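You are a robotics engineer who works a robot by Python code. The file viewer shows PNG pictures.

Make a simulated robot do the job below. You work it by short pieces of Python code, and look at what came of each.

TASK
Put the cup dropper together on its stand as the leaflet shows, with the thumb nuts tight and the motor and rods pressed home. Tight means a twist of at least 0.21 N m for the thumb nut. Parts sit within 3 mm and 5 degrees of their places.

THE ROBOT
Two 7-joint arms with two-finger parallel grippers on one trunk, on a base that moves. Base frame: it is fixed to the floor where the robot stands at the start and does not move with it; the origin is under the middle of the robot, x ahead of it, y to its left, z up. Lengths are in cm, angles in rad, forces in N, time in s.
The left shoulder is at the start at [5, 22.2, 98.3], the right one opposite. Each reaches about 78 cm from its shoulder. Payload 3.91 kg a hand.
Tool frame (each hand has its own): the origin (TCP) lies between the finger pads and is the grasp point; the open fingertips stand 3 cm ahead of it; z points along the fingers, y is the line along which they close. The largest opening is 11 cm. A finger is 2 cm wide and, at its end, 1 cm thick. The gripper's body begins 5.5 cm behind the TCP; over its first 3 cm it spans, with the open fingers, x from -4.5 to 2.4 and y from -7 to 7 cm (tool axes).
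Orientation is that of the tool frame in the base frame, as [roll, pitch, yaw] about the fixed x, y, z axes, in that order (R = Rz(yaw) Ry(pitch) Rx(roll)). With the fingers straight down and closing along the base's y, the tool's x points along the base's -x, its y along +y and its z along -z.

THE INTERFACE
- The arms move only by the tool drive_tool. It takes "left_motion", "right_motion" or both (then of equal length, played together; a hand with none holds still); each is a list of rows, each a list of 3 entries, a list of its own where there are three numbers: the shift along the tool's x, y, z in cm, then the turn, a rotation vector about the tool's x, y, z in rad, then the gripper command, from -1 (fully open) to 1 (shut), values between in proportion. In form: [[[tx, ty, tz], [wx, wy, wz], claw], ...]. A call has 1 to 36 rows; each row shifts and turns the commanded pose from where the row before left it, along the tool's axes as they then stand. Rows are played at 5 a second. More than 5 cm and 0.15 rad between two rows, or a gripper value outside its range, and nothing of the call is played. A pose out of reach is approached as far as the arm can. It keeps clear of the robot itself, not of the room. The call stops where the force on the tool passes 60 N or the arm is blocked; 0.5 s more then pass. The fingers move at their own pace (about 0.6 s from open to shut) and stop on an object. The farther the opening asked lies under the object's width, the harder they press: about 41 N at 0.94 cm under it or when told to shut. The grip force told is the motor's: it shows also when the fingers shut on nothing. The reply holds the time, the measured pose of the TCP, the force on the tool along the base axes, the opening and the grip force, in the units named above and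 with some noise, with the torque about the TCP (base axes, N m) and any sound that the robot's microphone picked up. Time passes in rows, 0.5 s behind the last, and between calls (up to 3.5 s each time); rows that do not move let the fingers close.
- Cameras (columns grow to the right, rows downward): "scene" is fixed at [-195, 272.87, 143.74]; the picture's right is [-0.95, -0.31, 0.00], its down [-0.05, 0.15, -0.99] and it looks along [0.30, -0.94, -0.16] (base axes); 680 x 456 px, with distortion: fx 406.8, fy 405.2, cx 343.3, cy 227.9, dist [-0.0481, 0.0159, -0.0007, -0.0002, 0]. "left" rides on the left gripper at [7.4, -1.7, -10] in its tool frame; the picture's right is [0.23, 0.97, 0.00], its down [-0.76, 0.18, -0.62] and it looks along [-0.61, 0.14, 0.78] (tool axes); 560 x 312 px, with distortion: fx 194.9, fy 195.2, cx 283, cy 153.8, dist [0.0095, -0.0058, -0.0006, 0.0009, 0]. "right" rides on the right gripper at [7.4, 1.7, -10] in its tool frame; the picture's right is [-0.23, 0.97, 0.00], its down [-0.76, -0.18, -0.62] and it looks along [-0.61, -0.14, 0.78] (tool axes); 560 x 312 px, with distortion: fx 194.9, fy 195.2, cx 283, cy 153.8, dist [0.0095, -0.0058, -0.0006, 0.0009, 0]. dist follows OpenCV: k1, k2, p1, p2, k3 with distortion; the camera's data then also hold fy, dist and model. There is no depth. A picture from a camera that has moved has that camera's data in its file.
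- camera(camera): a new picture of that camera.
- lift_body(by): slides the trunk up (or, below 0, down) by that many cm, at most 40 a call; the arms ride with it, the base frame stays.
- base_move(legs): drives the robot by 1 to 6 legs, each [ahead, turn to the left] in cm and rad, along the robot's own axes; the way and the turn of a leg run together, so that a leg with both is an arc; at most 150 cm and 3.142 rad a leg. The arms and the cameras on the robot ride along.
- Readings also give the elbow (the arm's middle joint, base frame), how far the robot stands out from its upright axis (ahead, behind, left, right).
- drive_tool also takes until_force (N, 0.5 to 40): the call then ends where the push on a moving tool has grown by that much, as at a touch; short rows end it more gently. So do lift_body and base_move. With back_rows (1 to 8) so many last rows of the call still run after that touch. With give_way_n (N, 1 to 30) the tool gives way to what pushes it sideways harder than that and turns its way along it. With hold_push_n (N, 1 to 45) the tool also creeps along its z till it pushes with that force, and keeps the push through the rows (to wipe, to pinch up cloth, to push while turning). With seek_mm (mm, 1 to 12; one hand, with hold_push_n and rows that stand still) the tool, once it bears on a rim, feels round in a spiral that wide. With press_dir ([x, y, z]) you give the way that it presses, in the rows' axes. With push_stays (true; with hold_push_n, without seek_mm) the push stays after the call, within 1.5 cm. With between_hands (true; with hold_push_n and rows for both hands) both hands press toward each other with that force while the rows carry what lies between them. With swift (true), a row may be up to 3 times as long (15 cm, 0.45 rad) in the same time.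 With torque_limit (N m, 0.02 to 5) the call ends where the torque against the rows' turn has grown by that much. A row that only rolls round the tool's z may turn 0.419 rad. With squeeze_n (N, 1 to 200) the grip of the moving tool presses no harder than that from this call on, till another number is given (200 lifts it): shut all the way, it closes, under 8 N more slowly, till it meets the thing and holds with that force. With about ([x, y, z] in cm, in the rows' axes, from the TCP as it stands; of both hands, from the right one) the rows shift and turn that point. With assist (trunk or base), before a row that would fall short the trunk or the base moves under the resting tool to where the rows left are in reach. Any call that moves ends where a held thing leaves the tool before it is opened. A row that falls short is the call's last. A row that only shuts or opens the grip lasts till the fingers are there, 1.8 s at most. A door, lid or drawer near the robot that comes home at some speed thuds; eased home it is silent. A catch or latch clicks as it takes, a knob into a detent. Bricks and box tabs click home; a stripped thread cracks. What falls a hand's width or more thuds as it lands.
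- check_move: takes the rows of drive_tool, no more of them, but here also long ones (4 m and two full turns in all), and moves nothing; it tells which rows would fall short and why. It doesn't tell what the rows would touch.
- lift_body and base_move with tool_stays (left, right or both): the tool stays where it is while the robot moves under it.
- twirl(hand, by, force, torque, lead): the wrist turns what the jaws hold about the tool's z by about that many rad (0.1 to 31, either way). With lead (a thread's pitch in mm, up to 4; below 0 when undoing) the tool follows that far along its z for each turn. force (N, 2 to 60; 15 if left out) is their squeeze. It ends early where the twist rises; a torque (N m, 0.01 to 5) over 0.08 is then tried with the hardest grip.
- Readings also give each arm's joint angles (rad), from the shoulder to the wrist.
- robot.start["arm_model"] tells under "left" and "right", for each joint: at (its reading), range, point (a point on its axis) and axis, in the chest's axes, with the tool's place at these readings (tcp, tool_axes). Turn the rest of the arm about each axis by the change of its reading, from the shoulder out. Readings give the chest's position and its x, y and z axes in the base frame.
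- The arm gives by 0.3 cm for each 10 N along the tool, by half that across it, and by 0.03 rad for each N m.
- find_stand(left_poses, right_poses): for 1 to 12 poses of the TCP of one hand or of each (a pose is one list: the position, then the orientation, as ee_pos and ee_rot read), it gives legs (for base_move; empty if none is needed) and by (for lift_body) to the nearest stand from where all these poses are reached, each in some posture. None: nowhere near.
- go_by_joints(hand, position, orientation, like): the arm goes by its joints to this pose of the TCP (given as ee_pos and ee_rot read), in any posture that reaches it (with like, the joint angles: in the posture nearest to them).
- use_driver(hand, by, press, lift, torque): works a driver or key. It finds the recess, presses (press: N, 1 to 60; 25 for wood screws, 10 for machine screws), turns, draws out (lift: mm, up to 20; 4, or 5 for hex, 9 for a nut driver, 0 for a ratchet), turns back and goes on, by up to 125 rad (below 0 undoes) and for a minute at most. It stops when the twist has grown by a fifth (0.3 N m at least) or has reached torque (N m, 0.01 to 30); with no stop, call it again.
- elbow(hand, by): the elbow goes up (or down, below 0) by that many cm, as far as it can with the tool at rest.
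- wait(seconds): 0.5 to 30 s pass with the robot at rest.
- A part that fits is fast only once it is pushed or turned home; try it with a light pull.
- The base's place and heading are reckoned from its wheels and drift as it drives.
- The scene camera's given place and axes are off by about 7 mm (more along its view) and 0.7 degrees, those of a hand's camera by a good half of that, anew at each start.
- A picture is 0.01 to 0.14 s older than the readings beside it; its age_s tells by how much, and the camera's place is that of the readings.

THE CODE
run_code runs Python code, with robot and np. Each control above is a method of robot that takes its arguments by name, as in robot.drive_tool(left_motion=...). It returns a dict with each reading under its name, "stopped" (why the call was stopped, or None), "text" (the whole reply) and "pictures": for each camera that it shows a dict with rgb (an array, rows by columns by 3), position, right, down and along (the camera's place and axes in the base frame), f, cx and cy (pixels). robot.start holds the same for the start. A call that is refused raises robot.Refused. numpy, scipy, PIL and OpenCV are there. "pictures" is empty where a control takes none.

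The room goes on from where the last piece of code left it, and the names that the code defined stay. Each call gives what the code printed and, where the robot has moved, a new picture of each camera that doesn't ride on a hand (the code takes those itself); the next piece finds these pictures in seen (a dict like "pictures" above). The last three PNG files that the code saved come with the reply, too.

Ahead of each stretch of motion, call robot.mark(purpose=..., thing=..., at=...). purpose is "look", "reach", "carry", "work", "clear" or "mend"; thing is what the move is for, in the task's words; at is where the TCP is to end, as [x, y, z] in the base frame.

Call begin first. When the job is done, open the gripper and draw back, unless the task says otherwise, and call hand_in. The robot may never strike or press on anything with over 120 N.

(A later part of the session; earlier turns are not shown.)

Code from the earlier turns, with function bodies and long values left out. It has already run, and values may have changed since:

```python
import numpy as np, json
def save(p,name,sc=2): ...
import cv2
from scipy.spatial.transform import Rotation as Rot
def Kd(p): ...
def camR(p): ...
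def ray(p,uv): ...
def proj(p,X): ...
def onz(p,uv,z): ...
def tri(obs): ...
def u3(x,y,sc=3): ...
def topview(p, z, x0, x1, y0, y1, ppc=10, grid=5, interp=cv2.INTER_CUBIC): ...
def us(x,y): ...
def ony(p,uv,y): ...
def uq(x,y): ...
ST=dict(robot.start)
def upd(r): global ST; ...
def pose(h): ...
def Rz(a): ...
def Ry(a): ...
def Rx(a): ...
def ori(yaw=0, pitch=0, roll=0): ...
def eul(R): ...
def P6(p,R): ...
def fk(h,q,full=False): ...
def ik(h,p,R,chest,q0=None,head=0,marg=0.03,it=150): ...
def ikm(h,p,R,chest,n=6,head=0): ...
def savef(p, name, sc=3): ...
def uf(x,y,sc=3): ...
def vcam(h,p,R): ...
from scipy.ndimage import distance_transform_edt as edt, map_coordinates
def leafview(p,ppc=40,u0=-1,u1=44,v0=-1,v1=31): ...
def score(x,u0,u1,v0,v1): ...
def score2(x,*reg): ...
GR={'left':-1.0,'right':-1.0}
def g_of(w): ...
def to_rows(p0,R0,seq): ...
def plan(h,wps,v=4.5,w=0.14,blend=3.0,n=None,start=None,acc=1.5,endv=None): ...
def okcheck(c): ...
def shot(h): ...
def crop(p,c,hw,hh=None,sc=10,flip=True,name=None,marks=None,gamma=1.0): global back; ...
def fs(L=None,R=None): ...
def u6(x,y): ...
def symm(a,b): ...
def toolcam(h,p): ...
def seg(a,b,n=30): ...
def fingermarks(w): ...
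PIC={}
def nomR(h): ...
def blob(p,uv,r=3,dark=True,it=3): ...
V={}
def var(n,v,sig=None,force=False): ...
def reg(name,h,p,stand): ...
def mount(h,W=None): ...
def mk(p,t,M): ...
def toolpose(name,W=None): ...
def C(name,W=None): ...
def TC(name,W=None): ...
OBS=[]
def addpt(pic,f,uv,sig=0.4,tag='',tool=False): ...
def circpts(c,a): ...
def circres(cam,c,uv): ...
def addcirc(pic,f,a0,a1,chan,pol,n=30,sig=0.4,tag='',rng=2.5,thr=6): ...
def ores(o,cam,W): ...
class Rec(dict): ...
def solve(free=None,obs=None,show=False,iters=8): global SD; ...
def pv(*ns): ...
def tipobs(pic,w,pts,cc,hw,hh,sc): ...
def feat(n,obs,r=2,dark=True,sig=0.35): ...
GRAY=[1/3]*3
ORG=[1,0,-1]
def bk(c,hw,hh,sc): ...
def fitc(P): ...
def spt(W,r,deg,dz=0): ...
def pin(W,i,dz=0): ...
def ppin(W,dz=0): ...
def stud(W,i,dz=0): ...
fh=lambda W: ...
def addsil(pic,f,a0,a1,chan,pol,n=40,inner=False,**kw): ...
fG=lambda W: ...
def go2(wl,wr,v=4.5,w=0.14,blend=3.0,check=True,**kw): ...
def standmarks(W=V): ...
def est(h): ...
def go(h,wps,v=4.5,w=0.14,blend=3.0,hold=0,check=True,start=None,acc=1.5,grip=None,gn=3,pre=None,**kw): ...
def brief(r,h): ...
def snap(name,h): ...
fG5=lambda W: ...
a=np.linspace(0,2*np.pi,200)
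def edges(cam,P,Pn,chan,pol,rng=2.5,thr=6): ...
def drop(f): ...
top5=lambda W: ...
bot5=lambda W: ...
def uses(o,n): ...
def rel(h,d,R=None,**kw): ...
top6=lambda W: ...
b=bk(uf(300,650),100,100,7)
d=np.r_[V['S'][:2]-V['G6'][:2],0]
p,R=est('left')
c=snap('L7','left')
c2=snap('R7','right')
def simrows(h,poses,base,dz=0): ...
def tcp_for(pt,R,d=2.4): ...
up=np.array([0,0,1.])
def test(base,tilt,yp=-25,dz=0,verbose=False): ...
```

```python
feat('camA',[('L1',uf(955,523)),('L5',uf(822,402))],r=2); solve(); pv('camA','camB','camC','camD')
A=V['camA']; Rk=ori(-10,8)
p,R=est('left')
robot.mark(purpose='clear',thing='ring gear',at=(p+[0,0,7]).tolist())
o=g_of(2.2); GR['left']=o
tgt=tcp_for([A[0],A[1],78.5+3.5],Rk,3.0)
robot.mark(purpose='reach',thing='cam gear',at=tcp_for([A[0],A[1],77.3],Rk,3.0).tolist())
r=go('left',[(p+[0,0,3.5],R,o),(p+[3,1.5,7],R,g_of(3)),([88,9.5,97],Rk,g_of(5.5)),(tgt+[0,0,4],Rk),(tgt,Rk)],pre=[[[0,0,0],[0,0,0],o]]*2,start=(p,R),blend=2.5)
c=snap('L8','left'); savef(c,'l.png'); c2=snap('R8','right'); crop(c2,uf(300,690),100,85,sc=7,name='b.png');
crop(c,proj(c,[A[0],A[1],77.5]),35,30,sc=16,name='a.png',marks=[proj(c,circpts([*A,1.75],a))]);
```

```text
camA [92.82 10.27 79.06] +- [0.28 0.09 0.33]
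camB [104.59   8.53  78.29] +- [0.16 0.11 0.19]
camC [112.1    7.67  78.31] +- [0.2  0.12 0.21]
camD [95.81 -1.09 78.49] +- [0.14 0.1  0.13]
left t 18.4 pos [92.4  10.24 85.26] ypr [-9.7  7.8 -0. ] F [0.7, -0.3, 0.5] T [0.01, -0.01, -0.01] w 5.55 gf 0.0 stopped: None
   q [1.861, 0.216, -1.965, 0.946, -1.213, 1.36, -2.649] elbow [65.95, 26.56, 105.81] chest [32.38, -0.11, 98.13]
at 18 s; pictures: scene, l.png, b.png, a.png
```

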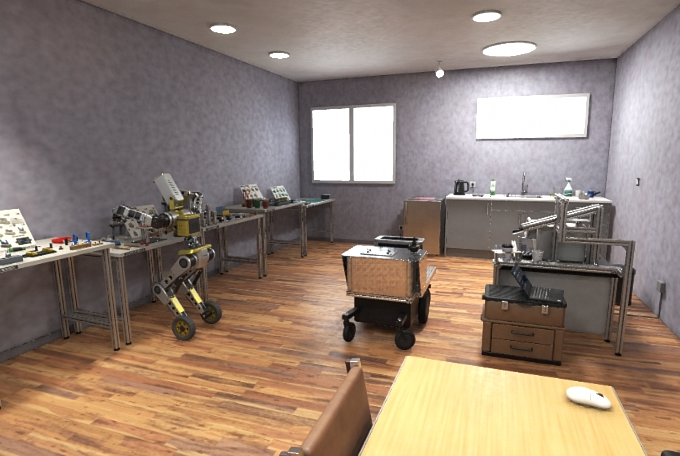

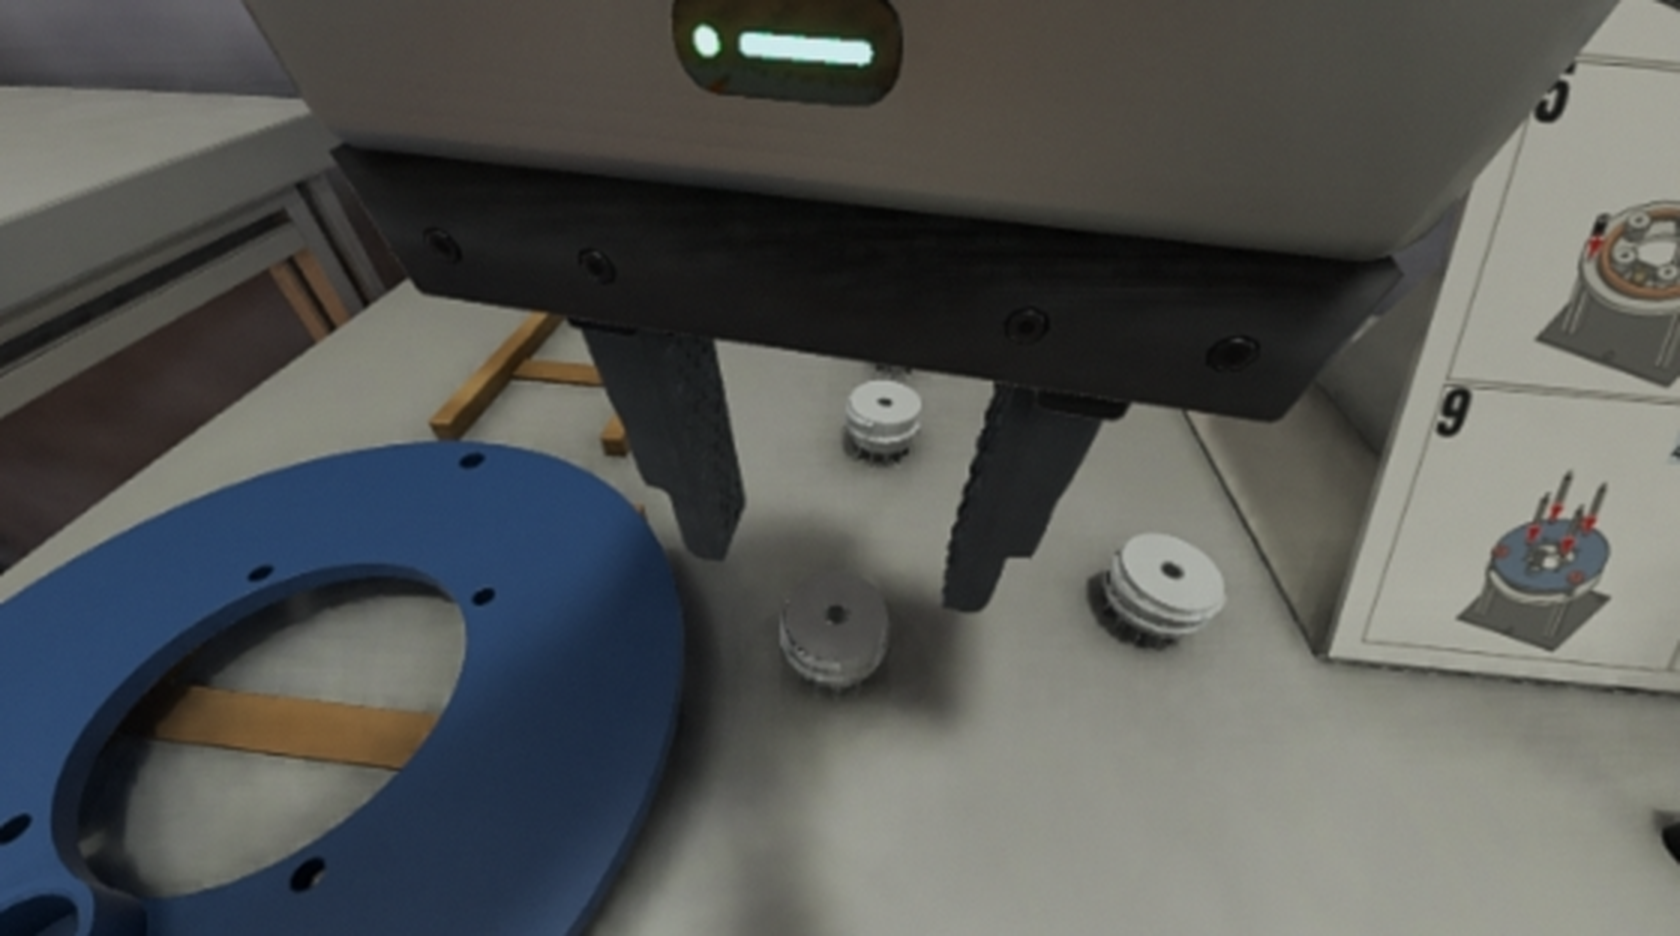

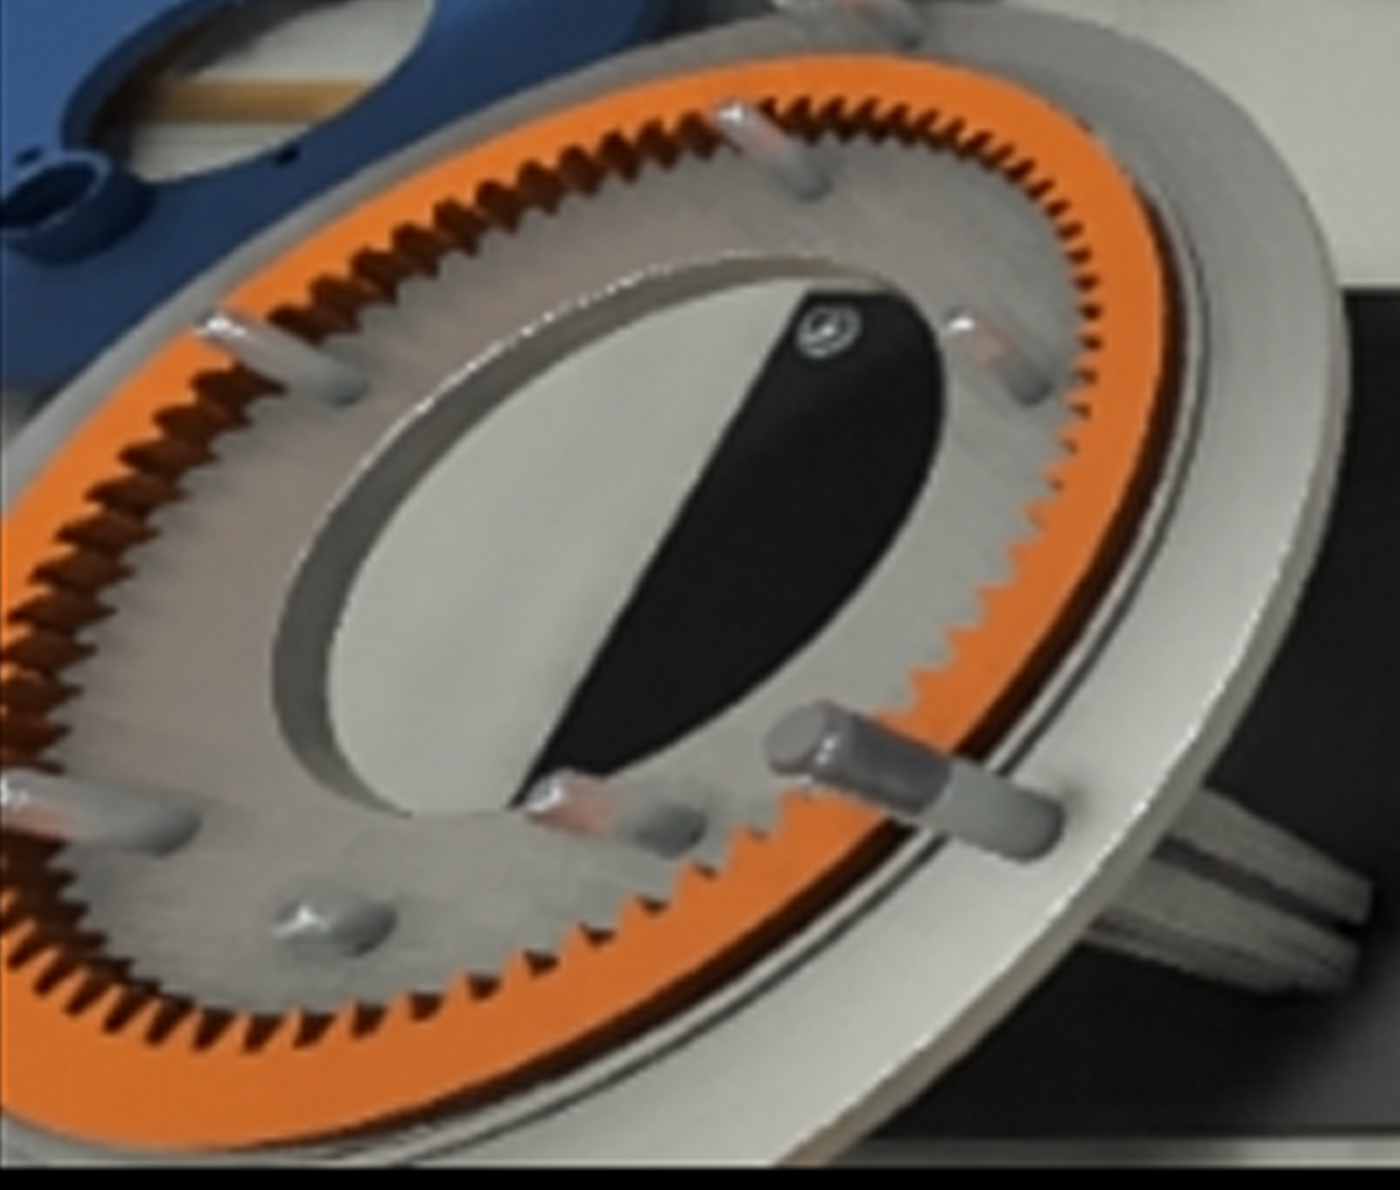

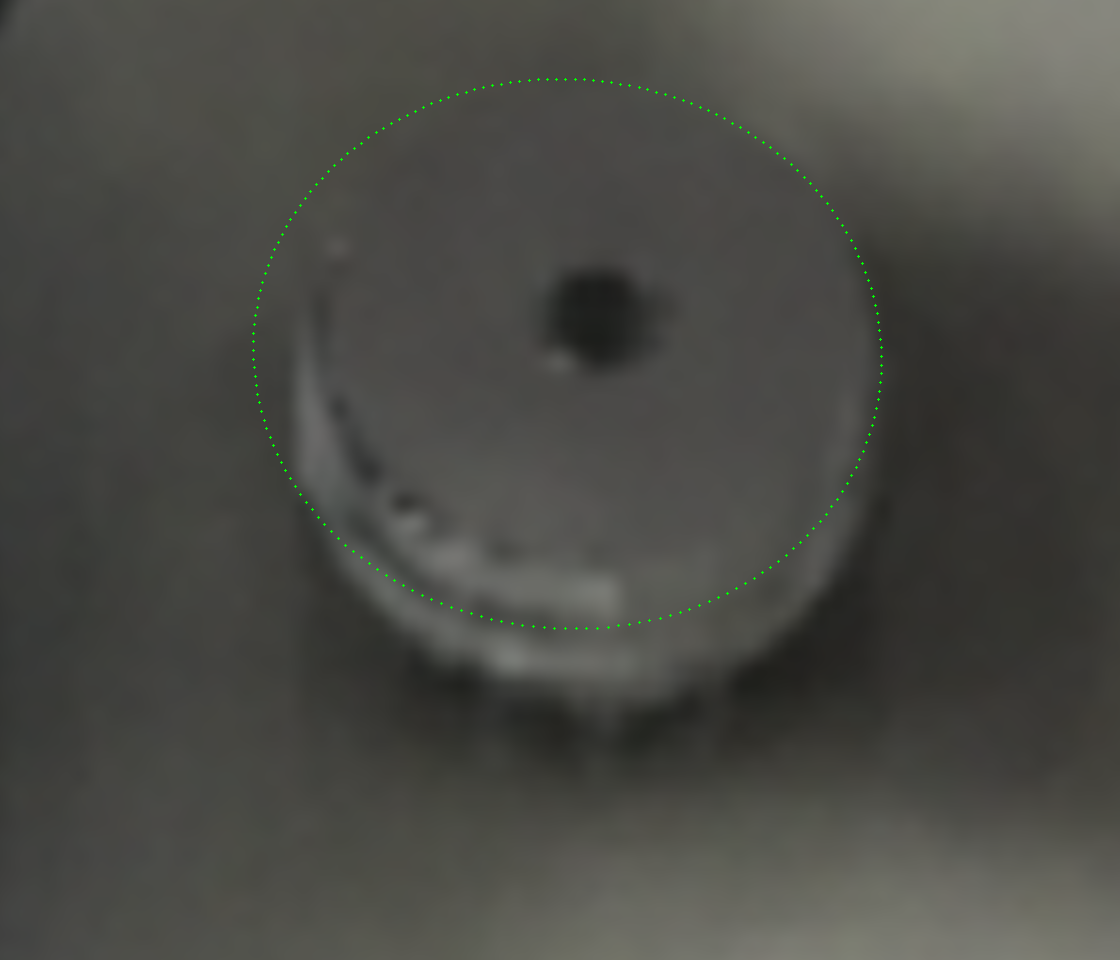

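```python
feat('camA',[('L8',uf(836,613))],r=4); feat('camB',[('L8',uf(885,402))],r=3); feat('camD',[('L8',uf(1172,570))],r=4)
feat('lh2',[('L8',uf(471,460))],r=5); feat('lr3',[('L8',uf(260,573))],r=5); feat('lr2',[('L8',uf(483,596))],r=5); feat('lr1',[('L8',uf(308,874))],r=0)
def same(names,k,ref,sig=0.02):
    for n in names: OBS.append(dict(k='g',pic=None,tool=False,f=lambda W,cam,n=n:[(W[n][k]-W[ref][0])/sig*0.4],sig=0.4,tag='same'+n))
var('zcam',78.45); same(['camA','camB','camC','camD'],2,'zcam'); var('zlid',78.2); same(['lh0','lh1','lh2','lr0','lr1','lr2','lr3'],2,'zlid',0.04)
var('zyel',76.3); same(['yh0','yh1','yh2','yh3'],2,'zyel',0.04)
solve(show=0.8); pv('camA','camB','camC','camD','zcam','zlid','zyel','pc','S','cam_left','cam_right','pic_L8')
c=C('L8'); D=V['camD']
def cammarks(D,ph=0):
    aa=np.linspace(0,2*np.pi,60)
    return np.vstack([circpts([*D,1.5],aa),circpts([D[0],D[1],D[2]-2.6,1.4],aa)])
crop(c,proj(c,D-[0,0,1]),30,26,sc=18,name='a.png',marks=[proj(c,cammarks(D))],gamma=0.6);
B=V['camB']; crop(c,proj(c,B-[0,0,1]),22,20,sc=22,name='b.png',marks=[proj(c,cammarks(B))],gamma=0.6);
```

```text
R0 yh2 2 rms 0.93 [-0.9  1. ]
   L6 pinbase4 2 rms 0.91 [ 0.9 -0.9]
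   R3 studbase2 2 rms 0.97 [-0.9 -1.1]
camA [93.33 10.15 78.48] +- [0.08 0.05 0.1 ]
camB [104.45   8.45  78.48] +- [0.11 0.06 0.1 ]
camC [111.95   7.6   78.48] +- [0.14 0.09 0.1 ]
camD [95.87 -1.13 78.48] +- [0.09 0.07 0.09]
zcam [78.48] +- [0.09]
zlid [78.11] +- [0.1]
zyel [76.34] +- [0.18]
pc [ 61.53 -14.36  75.93] +- [0.08 0.08 0.22]
S [ 6.990e+01 -3.780e+00  8.916e+01 -5.000e-02] +- [0.04 0.03 0.06 0.  ]
cam_left [ 4.158e-01  1.653e-01 -9.350e-02 -2.900e-03  2.000e-04  1.600e-03] +- [0.0399 0.0356 0.0553 0.0013 0.0014 0.0014]
cam_right [0.3269 0.5912 0.1322 0.0071 0.0041 0.0038] +- [0.0405 0.0378 0.0532 0.0014 0.0014 0.0013]
pic_L8 [-0.    0.03  0.   -0.   -0.    0.  ] +- [0.04 0.04 0.04 0.   0.   0.  ]
at 18 s; pictures: a.png, b.png
```

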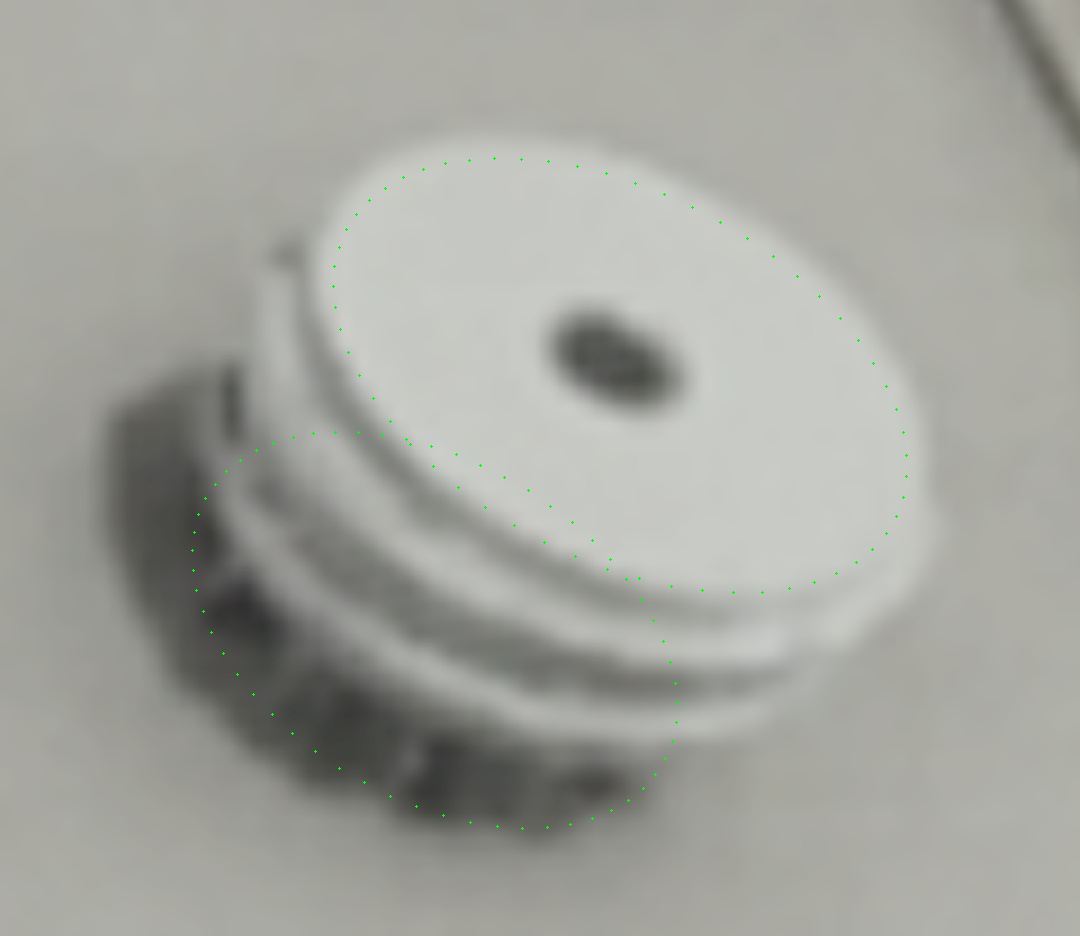

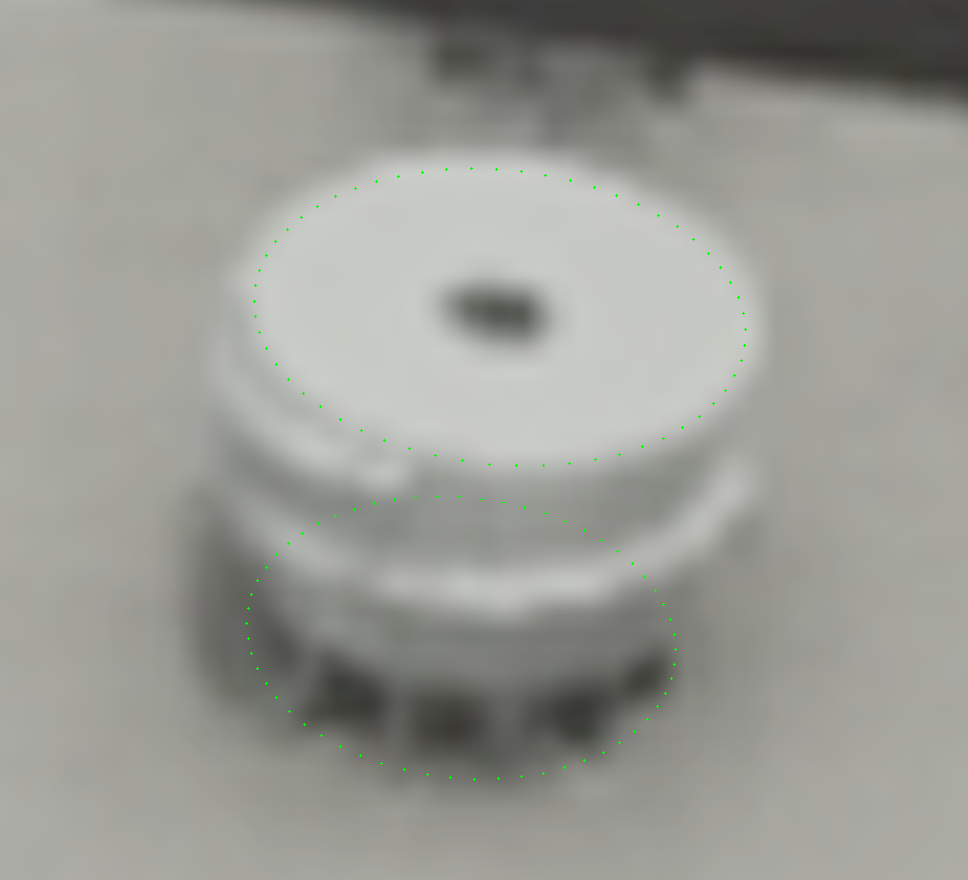

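```python
A=V['camA']; Rk=ori(-10,8); t=tcp_for(A-[0,0,1.3],Rk,3.0)
r=go('left',[(t+[0,0,2.2],Rk,g_of(5.0)),(t,Rk,g_of(4.6))],v=2,blend=1,grip=1.0,gn=2)
c=snap('L9','left'); print(t,PIC['L9']['pt']); crop(c,proj(c,A-[0,0,1]),50,40,sc=12,name='a.png',marks=[proj(c,cammarks(A))],gamma=0.6);
```

```text
left t 20.4 pos [92.91 10.27 79.92] ypr [-10.2   8.1  -0.4] F [1.0, -0.5, 0.6] T [0.0, 0.0, 0.01] w 3.28 gf 41.4 stopped: None
   q [1.766, 0.211, -1.979, 0.929, -1.253, 1.272, -2.662] elbow [66.35, 26.38, 102.81] chest [32.38, -0.11, 98.13]
[92.91420841 10.218456   80.15383025] [92.90757194 10.26349309 79.94141931]
at 20 s; pictures: scene, a.png
```

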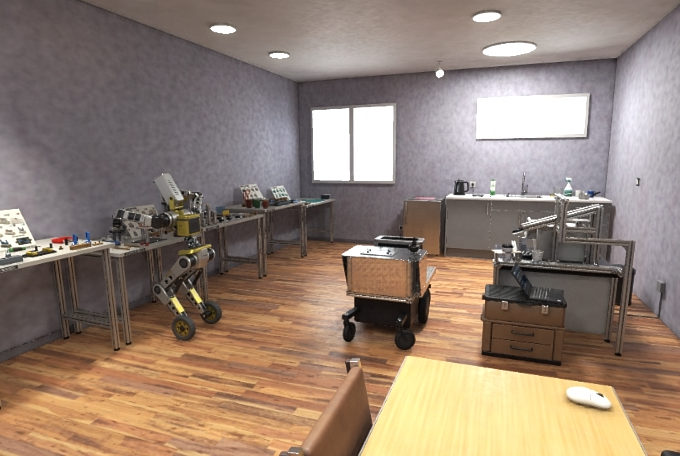

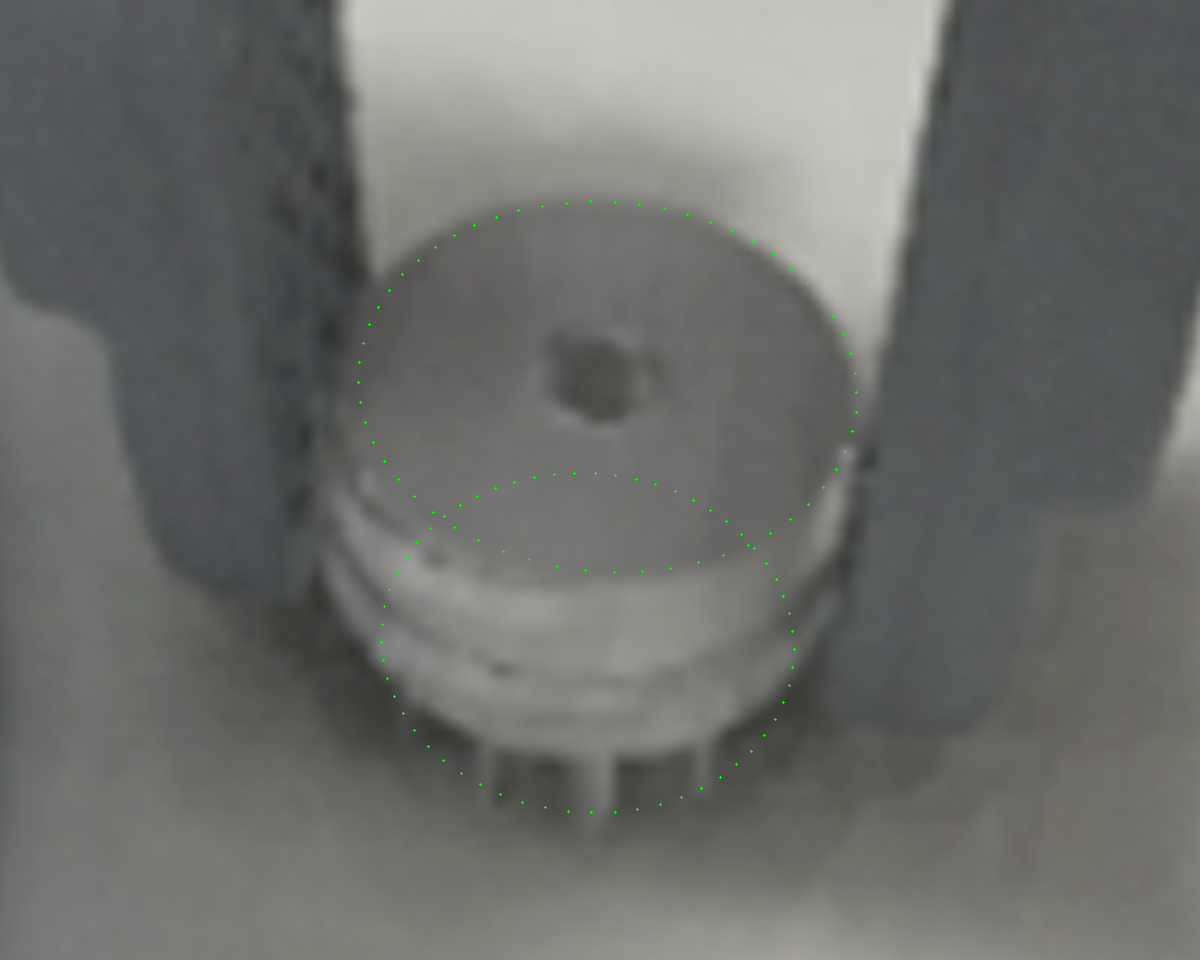

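```python
def samp(c,P,chan=GRAY):
    uv=proj(c,P); im=c['rgb'].astype(float); g=chan(im) if callable(chan) else im@np.array(chan,float)
    v=map_coordinates(g,[uv[:,1],uv[:,0]],order=1,cval=np.nan); return v
var('G8',[69.9,-3.78,90.16]); top8=lambda W:[*W['G8'],W['G'][3]]
addcirc('R8',top8,-40,130,ORG,-1,50,tag='ring8',thr=25,rng=3); addcirc('R8',top8,-170,-70,[1,0,0],-1,30,tag='ring8',thr=15,rng=2.5); addcirc('R8',fh,-80,-30,GRAY,1,15,tag='hole',thr=15); addcirc('R8',fh,20,150,GRAY,1,25,tag='hole',thr=10,rng=1.5)
for i,q in enumerate([(982,797),(1131,839),(1123,693),(993,662)]): feat('yh%d'%i,[('R8',uf(*q))],r=3)
solve(); pv('G8','S')
def ringphase(pic,cen,a0,a1,N=None,r=7.22,chan=ORG):
    aa=np.radians(np.arange(a0,a1,0.1)); v=samp(C(pic),circpts([*cen,r],aa),chan); ok=np.isfinite(v); aa=aa[ok]; v=v[ok]; v=v-np.polyval(np.polyfit(aa,v,2),aa); w=np.hanning(len(v))
    out=[]
    for n in ([N] if N else range(66,80)):
        z=(w*v*np.exp(1j*n*aa)).sum()/w.sum(); out.append((n,round(abs(z),1),round(np.degrees(np.angle(z))/n%(360/n),2)))
    return out
print(ringphase('R8',V['G8'],-190,150))
for a0 in range(-190,150,40): print(a0,ringphase('R8',V['G8'],a0,a0+40,72))
c=C('L9'); b=bk(proj(c,A-[0,0,1]),50,40,12)
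for z in(75.7,75.9):
    P=onz(c,np.array([b(595,825),b(487,803),b(703,792)]),z)-A; print(np.degrees(np.arctan2(P[:,1],P[:,0]))%360,np.hypot(P[:,0],P[:,1]))
```

```text
G8 [69.94 -3.8  90.18] +- [0.05 0.06 0.08]
S [ 6.990e+01 -3.780e+00  8.915e+01 -5.000e-02] +- [0.04 0.03 0.06 0.  ]
[(66, np.float64(0.8), np.float64(5.0)), (67, np.float64(0.9), np.float64(3.96)), (68, np.float64(0.5), np.float64(2.76)), (69, np.float64(1.6), np.float64(1.37)), (70, np.float64(2.1), np.float64(0.8)), (71, np.float64(3.9), np.float64(2.71)), (72, np.float64(8.9), np.float64(2.11)), (73, np.float64(3.9), np.float64(1.38)), (74, np.float64(2.4), np.float64(3.64)), (75, np.float64(1.8), np.float64(2.67)), (76, np.float64(0.7), np.float64(0.94)), (77, np.float64(0.9), np.float64(0.1)), (78, np.float64(0.8), np.float64(4.17)), (79, np.float64(0.2), np.float64(2.12))]
-190 [(72, np.float64(17.1), np.float64(2.24))]
-150 [(72, np.float64(14.8), np.float64(2.25))]
-110 [(72, np.float64(12.5), np.float64(2.05))]
-70 [(72, np.float64(3.7), np.float64(2.04))]
-30 [(72, np.float64(6.7), np.float64(2.04))]
10 [(72, np.float64(12.0), np.float64(2.11))]
50 [(72, np.float64(11.5), np.float64(2.2))]
90 [(72, np.float64(14.3), np.float64(2.34))]
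130 [(72, np.float64(14.7), np.float64(2.16))]
[184.44934212 154.67920254 216.56643337] [1.37666935 1.39332187 1.34457867]
[183.87200641 156.91202398 212.99866209] [1.50049095 1.50637756 1.44143249]
at 20 s; pictures: none, as the robot has not moved
```

```python
CMD={}
def go(h,wps,v=4.5,w=0.14,blend=3.0,hold=0,check=True,start=None,acc=1.5,grip=None,gn=2,pre=None,post=None,**kw):
    st=start or here(h)
    rows,seq=plan(h,wps,v,w,blend,start=st,acc=acc)
    if pre: rows=pre+rows
    rows+= [[[0,0,0],[0,0,0],rows[-1][2]]]*hold
    if grip is not None: rows+=[[[0,0,0],[0,0,0],grip]]*gn
    if post: rows+=post
    if check:
        c=robot.check_move(**{h+'_motion':rows[:36]})
        if not okcheck(c): print('CHECK:',c['text']); raise RuntimeError('unreachable')
    for i in range(0,len(rows),36):
        r=upd(robot.drive_tool(**{h+'_motion':rows[i:i+36]},**kw))
        if r['stopped']: break
    GR[h]=rows[-1][2]; brief(r,h)
    e=est(h); CMD[h]=None if (r['stopped'] or 'hold_push_n' in kw or 'give_way_n' in kw) else (seq[-1][0],seq[-1][1])
    print('   est-aim',np.round(e[0]-seq[-1][0],2),np.round(np.degrees(Rot.from_matrix(e[1]@seq[-1][1].T).as_rotvec()),2))
    return r
def here(h): return est(h)
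def inhand(pic,uv,z):
    pt,Rt=toolpose(pic); P=onz(C(pic),uv,z); return Rt.T@(P-pt),Rt
def meshangle(phi,ringtooth): return (phi+6*(ringtooth+2.5-phi))%30
def wrap(x,m): return (x+m/2)%m-m/2
hl=blob(PIC['L9']['p'],b(597,378),5)
off,Rg=inhand('L9',hl,V['zcam'][0]); print('cam top in tool',off)
phi=144+np.degrees(V['S'][3]); dpsi=wrap(meshangle(phi,2.17)-184.5,30); print(phi,dpsi)
Rp=Rz(dpsi)@Rg; HC=2.8
hov=pin(V,2,V['hpin'][0]+0.8+HC)-Rp@off; seat=pin(V,2,HC)-Rp@off; print(hov,seat)
p,R=est('left')
robot.mark(purpose='carry',thing='cam gear',at=seat.tolist())
r=go('left',[(p+[0,0,4],R),([87,8,99.5],R),(hov+[2,0.5,4],Rp),(hov+[0,0,2],Rp),(hov,Rp)],blend=2.5)
c=snap('L10','left'); savef(c,'l.png'); c2=snap('R10','right'); crop(c2,uf(300,690),100,85,sc=7,name='b.png');
pt,Rt=toolpose('L10'); top=pt+Rt@off
crop(c,proj(c,top-[0,0,2]),110,70,sc=7,name='a.png',marks=[proj(c,cammarks(top)),(proj(c,standmarks()),(0,255,255)),(proj(c,circpts(top8(V),a)),(0,255,255))],gamma=0.7);
```

```text
cam top in tool [-0.15936853  0.04052958  1.4978268 ]
141.1984946633586 7.527526683207043
[ 6.48376377e+01 -2.60678746e-02  9.66766810e+01] [ 6.48376377e+01 -2.60678746e-02  9.34140179e+01]
left t 23.4 pos [64.89 -0.25 96.66] ypr [-2.6  8.3 -0.5] F [0.4, 0.0, 0.6] T [0.0, -0.02, 0.01] w 3.28 gf 41.5 stopped: None
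   q [2.372, 0.279, -1.768, 1.904, -0.969, 1.374, -1.684] elbow [58.17, 28.14, 118.77] chest [32.47, -0.04, 98.33]
   est-aim [ 0.01 -0.1  -0.09] [ 0.03 -0.3   0.09]
at 23 s; pictures: scene, l.png, b.png, a.png
```

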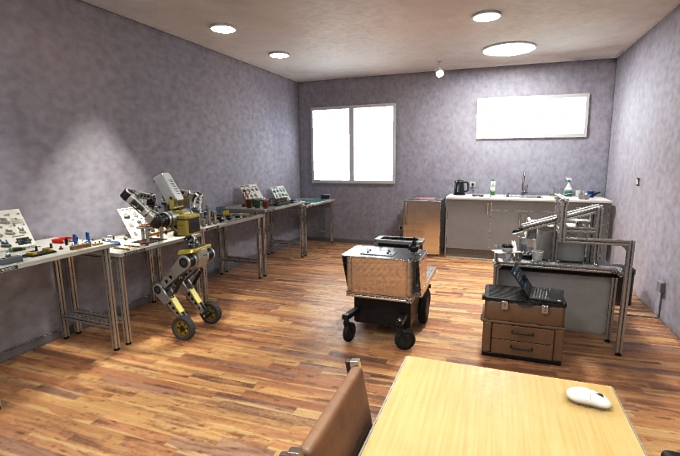

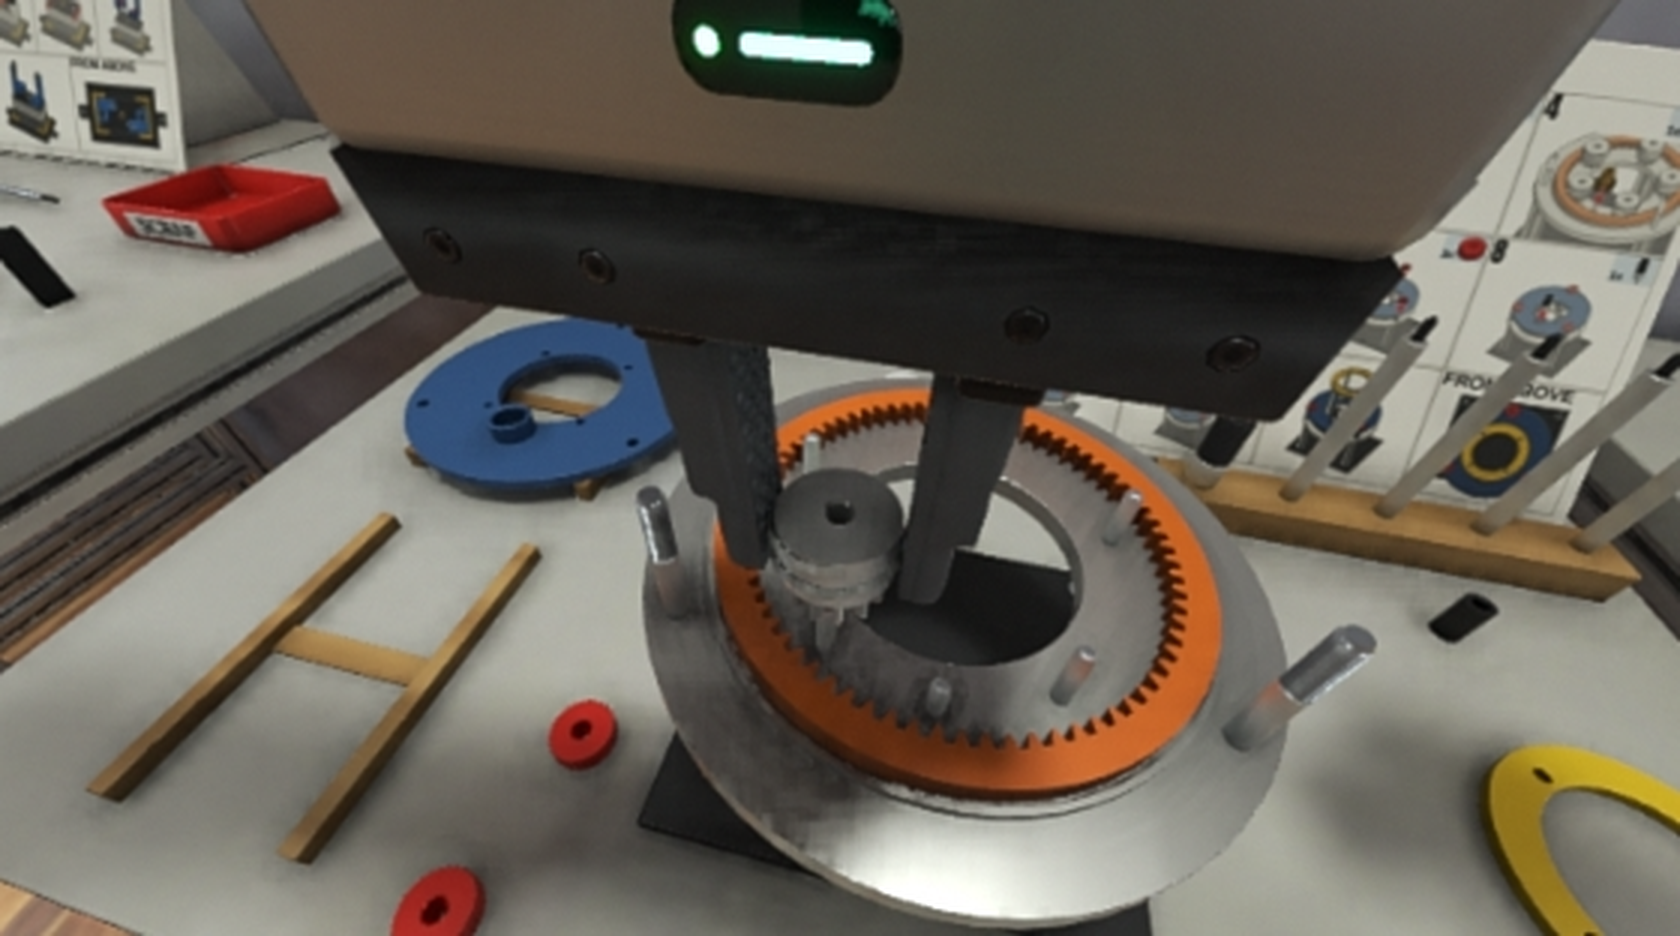

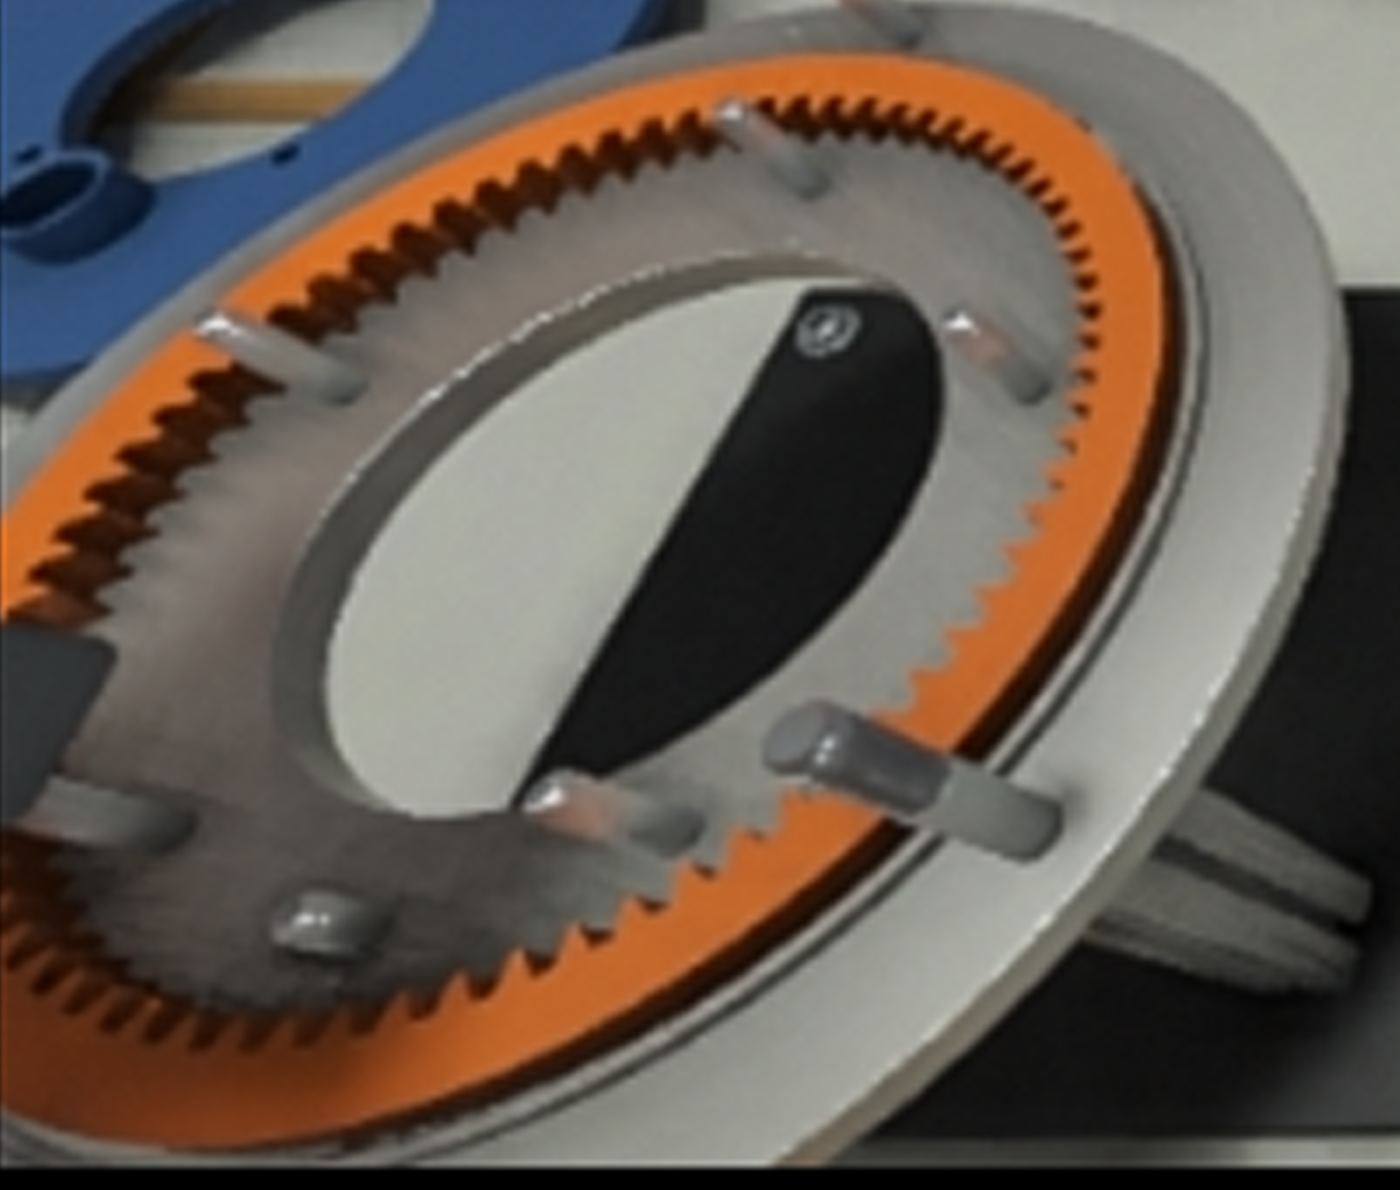

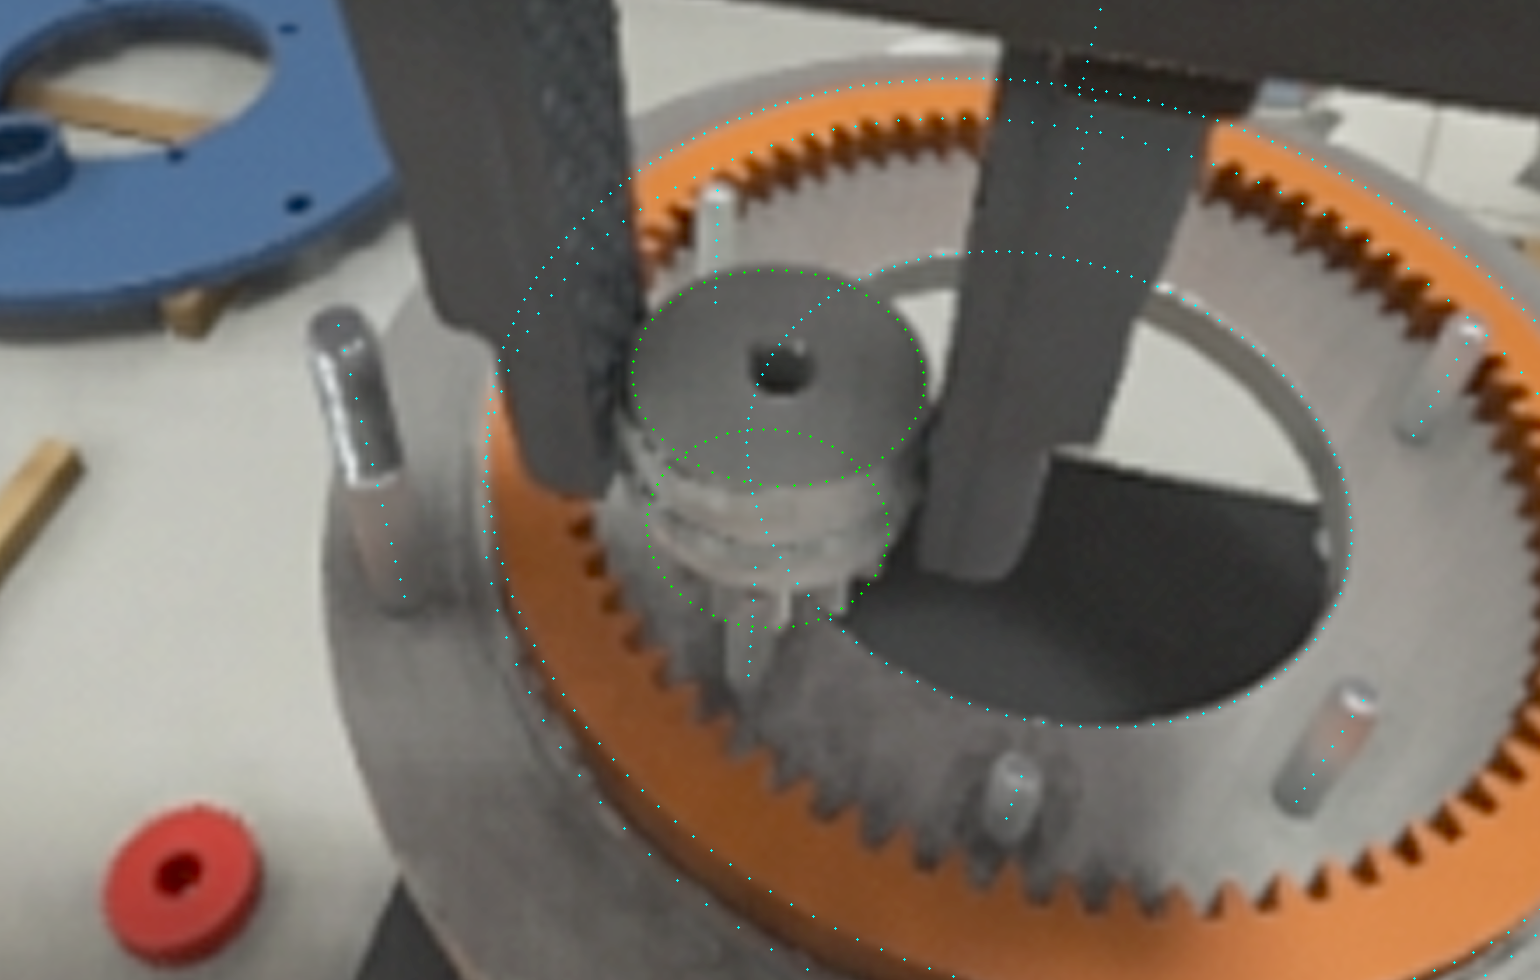

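```python
BODY={'right':[(140,0),(305,228),(318,255),(430,408),(1280,282),(1378,135),(1455,0)],'left':[(243,0),(333,150),(420,295),(1280,422),(1405,270),(1420,240),(1617,0)]}
def box(x0,x1,y0,y1,z0,z1): return np.array([[x,y,z] for x in(x0,x1) for y in(y0,y1) for z in(z0,z1)],float)
def cyl(x,y,z0,z1,r): aa=np.linspace(0,2*np.pi,24); return np.vstack([circpts([x,y,z0,r],aa),circpts([x,y,z1,r],aa)])
def occl(pic,hulls=(),dil=3):
    e=PIC[pic]; m=np.zeros((312,560),np.uint8); cv2.fillPoly(m,[np.array([uf(*q) for q in BODY[e['h']]]).round().astype(np.int32)],1)
    def fill(c,P):
        uv=proj(c,P); uv=uv[uv[:,0]>-5000]
        if len(uv)>2: cv2.fillConvexPoly(m,cv2.convexHull(uv.round().astype(np.int32)),1)
    w=e['w']/2; tc=TC(pic)
    for s in(-1,1):
        fill(tc,box(-1,1,s*w,s*(w+1.1),1,3)); fill(tc,box(-1.2,1.2,s*w,s*(w+1.8),-5.5,1.3))
    for P in hulls: fill(C(pic),P)
    return cv2.dilate(m,np.ones((2*dil+1,2*dil+1),np.uint8))>0
def addc(pic,f,chan,pol,mask,a0=-180,a1=180,n=90,sig=0.4,tag='',rng=2.5,thr=8):
    c=np.array(f(V),float); aa=np.radians(np.linspace(a0,a1,n)); cam=C(pic)
    uv=edges(cam,circpts(c,aa),circpts(c+[0,0,0,.05],aa),chan,pol,rng,thr)
    if len(uv): uv=uv[~mask[uv[:,1].round().astype(int),uv[:,0].round().astype(int)]]
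    if len(uv)>=4: OBS.append(dict(k='c',pic=pic,f=f,uv=uv,sig=sig*np.sqrt(max(1,len(uv)/8)),tag=tag,tool=False))
    return uv
def studhulls(): return [cyl(*stud(V,i)[:2],V['S'][2],V['S'][2]+5.3,0.45) for i in range(3)]
def pinhulls(): return [cyl(*pin(V,i)[:2],V['S'][2],V['S'][2]+2.5,0.35) for i in range(5)]
def camhull(P): return cyl(P[0],P[1],P[2]-HC,P[2],1.75)
RED=[1,0,0]
def only(pic): return lambda n:n=='pic_'+pic
def obs_of(pic): return [o for o in OBS if o['pic']==pic]
m=occl('L10',[camhull(top)]+studhulls()+pinhulls())
u1=addc('L10',fh,GRAY,0,m,tag='hole',rng=1.5); u2=addc('L10',top8,ORG,-1,m,-110,100,tag='ring',thr=20); u3_=addc('L10',top8,RED,-1,m,130,220,n=40,tag='ring',thr=10,rng=2)
b=bk(proj(C('L10'),top-[0,0,2]),110,70,7)
for i,q in {1:(718,191),3:(1355,697),4:(1470,328)}.items(): addpt('L10',lambda W,i=i:pin(W,i,W['hpin'][0]),b(*q),0.5,'pintop%d'%i)
addpt('L10',lambda W:stud(W,1,W['hstud'][0]),b(337,326),0.5,'studtop1'); addpt('L10',lambda W:stud(W,2,W['hstud'][0]),uf(1358,639),0.7,'studtop2')
hl=blob(PIC['L10']['p'],b(781,367),5)
feat('nutA',[('L10',uf(434,908))],r=6,sig=.6); feat('nutB',[('L10',uf(581,729))],r=4,sig=.6); feat('lh0',[('L10',uf(422,403))],r=3); feat('lh1',[('L10',uf(632,442))],r=3); feat('yh3',[('L10',uf(1542,775))],r=4)
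solve(show=0.9); pv('S','G8','pic_L10','cam_left')
pt,Rt=toolpose('L10'); zt=(pt+Rt@off)[2]; top=onz(C('L10'),hl,zt); print('cam top',top,'off',Rt.T@(top-pt),'pin',pin(V,2),len(u1),len(u2),len(u3_))
```

```text
R0 yh2 2 rms 0.93 [-0.9  1. ]
   L6 pinbase4 2 rms 0.94 [ 0.9 -1. ]
   R3 studbase2 2 rms 1.00 [-0.7 -1.2]
S [ 6.990e+01 -3.780e+00  8.916e+01 -5.000e-02] +- [0.04 0.03 0.06 0.  ]
G8 [69.92 -3.8  90.18] +- [0.04 0.03 0.06]
pic_L10 [-0.02 -0.02  0.02  0.   -0.   -0.  ] +- [0.03 0.03 0.03 0.   0.   0.  ]
cam_left [ 4.269e-01  1.543e-01 -9.940e-02 -3.400e-03 -3.000e-04  1.800e-03] +- [0.0384 0.0345 0.0539 0.0012 0.0013 0.0013]
cam top [65.1784418  -0.15794976 95.14734285] off [-0.13351591  0.01461391  1.49416521] pin [ 6.52210663e+01 -9.84265732e-03  8.91583376e+01] 43 50 40
at 23 s; pictures: none, as the robot has not moved
```

```python
def insert(h,d,drop1,drop2,f=8,v=0.5,R=None,**kw):
    p,R0=est(h); d=np.array([d[0],d[1],0]); R=R0 if R is None else R
    return go(h,[(p+d+[0,0,-drop1],R),(p+d+[0,0,-drop2],R)],v=v,blend=0.1,start=(p,R0),until_force=f,acc=0.5,**kw)
d=pin(V,2)-top
r=insert('left',d,0.5,3.55)
c=snap('L11','left'); pt,Rt=toolpose('L11'); t2=pt+Rt@off; print('cam top above plate',t2[2]-V['S'][2],t2)
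crop(c,proj(c,t2-[0,0,2]),110,70,sc=7,name='a.png',gamma=0.7); c2=snap('R11','right'); crop(c2,uf(300,690),100,85,sc=7,name='b.png');
```

```text
left t 25.8 pos [6.474e+01 5.000e-02 9.371e+01] ypr [-2.8  8.5 -0.5] F [-0.8, 0.1, 1.0] T [0.0, 0.0, -0.01] w 3.28 gf 40.8 stopped: stopped in row 8 (left hand): the force on the tool changed by as much as was asked; the commanded pose now lies on the row's line, as far along as the tool got
   q [2.328, 0.278, -1.803, 1.967, -1.033, 1.311, -1.639] elbow [58.84, 28.53, 118.24] chest [32.46, -0.05, 98.32]
   >> stopped in row 8 (left hand): the force on the tool changed by as much as was asked; the commanded pose now lies on the row's line, as far along as the tool got
   est-aim [-0.11  0.02  0.61] [-0.   -0.05 -0.11]
cam top above plate 3.022068198345451 [6.51673101e+01 5.31182830e-02 9.21804058e+01]
at 26 s; pictures: scene, a.png, b.png
```

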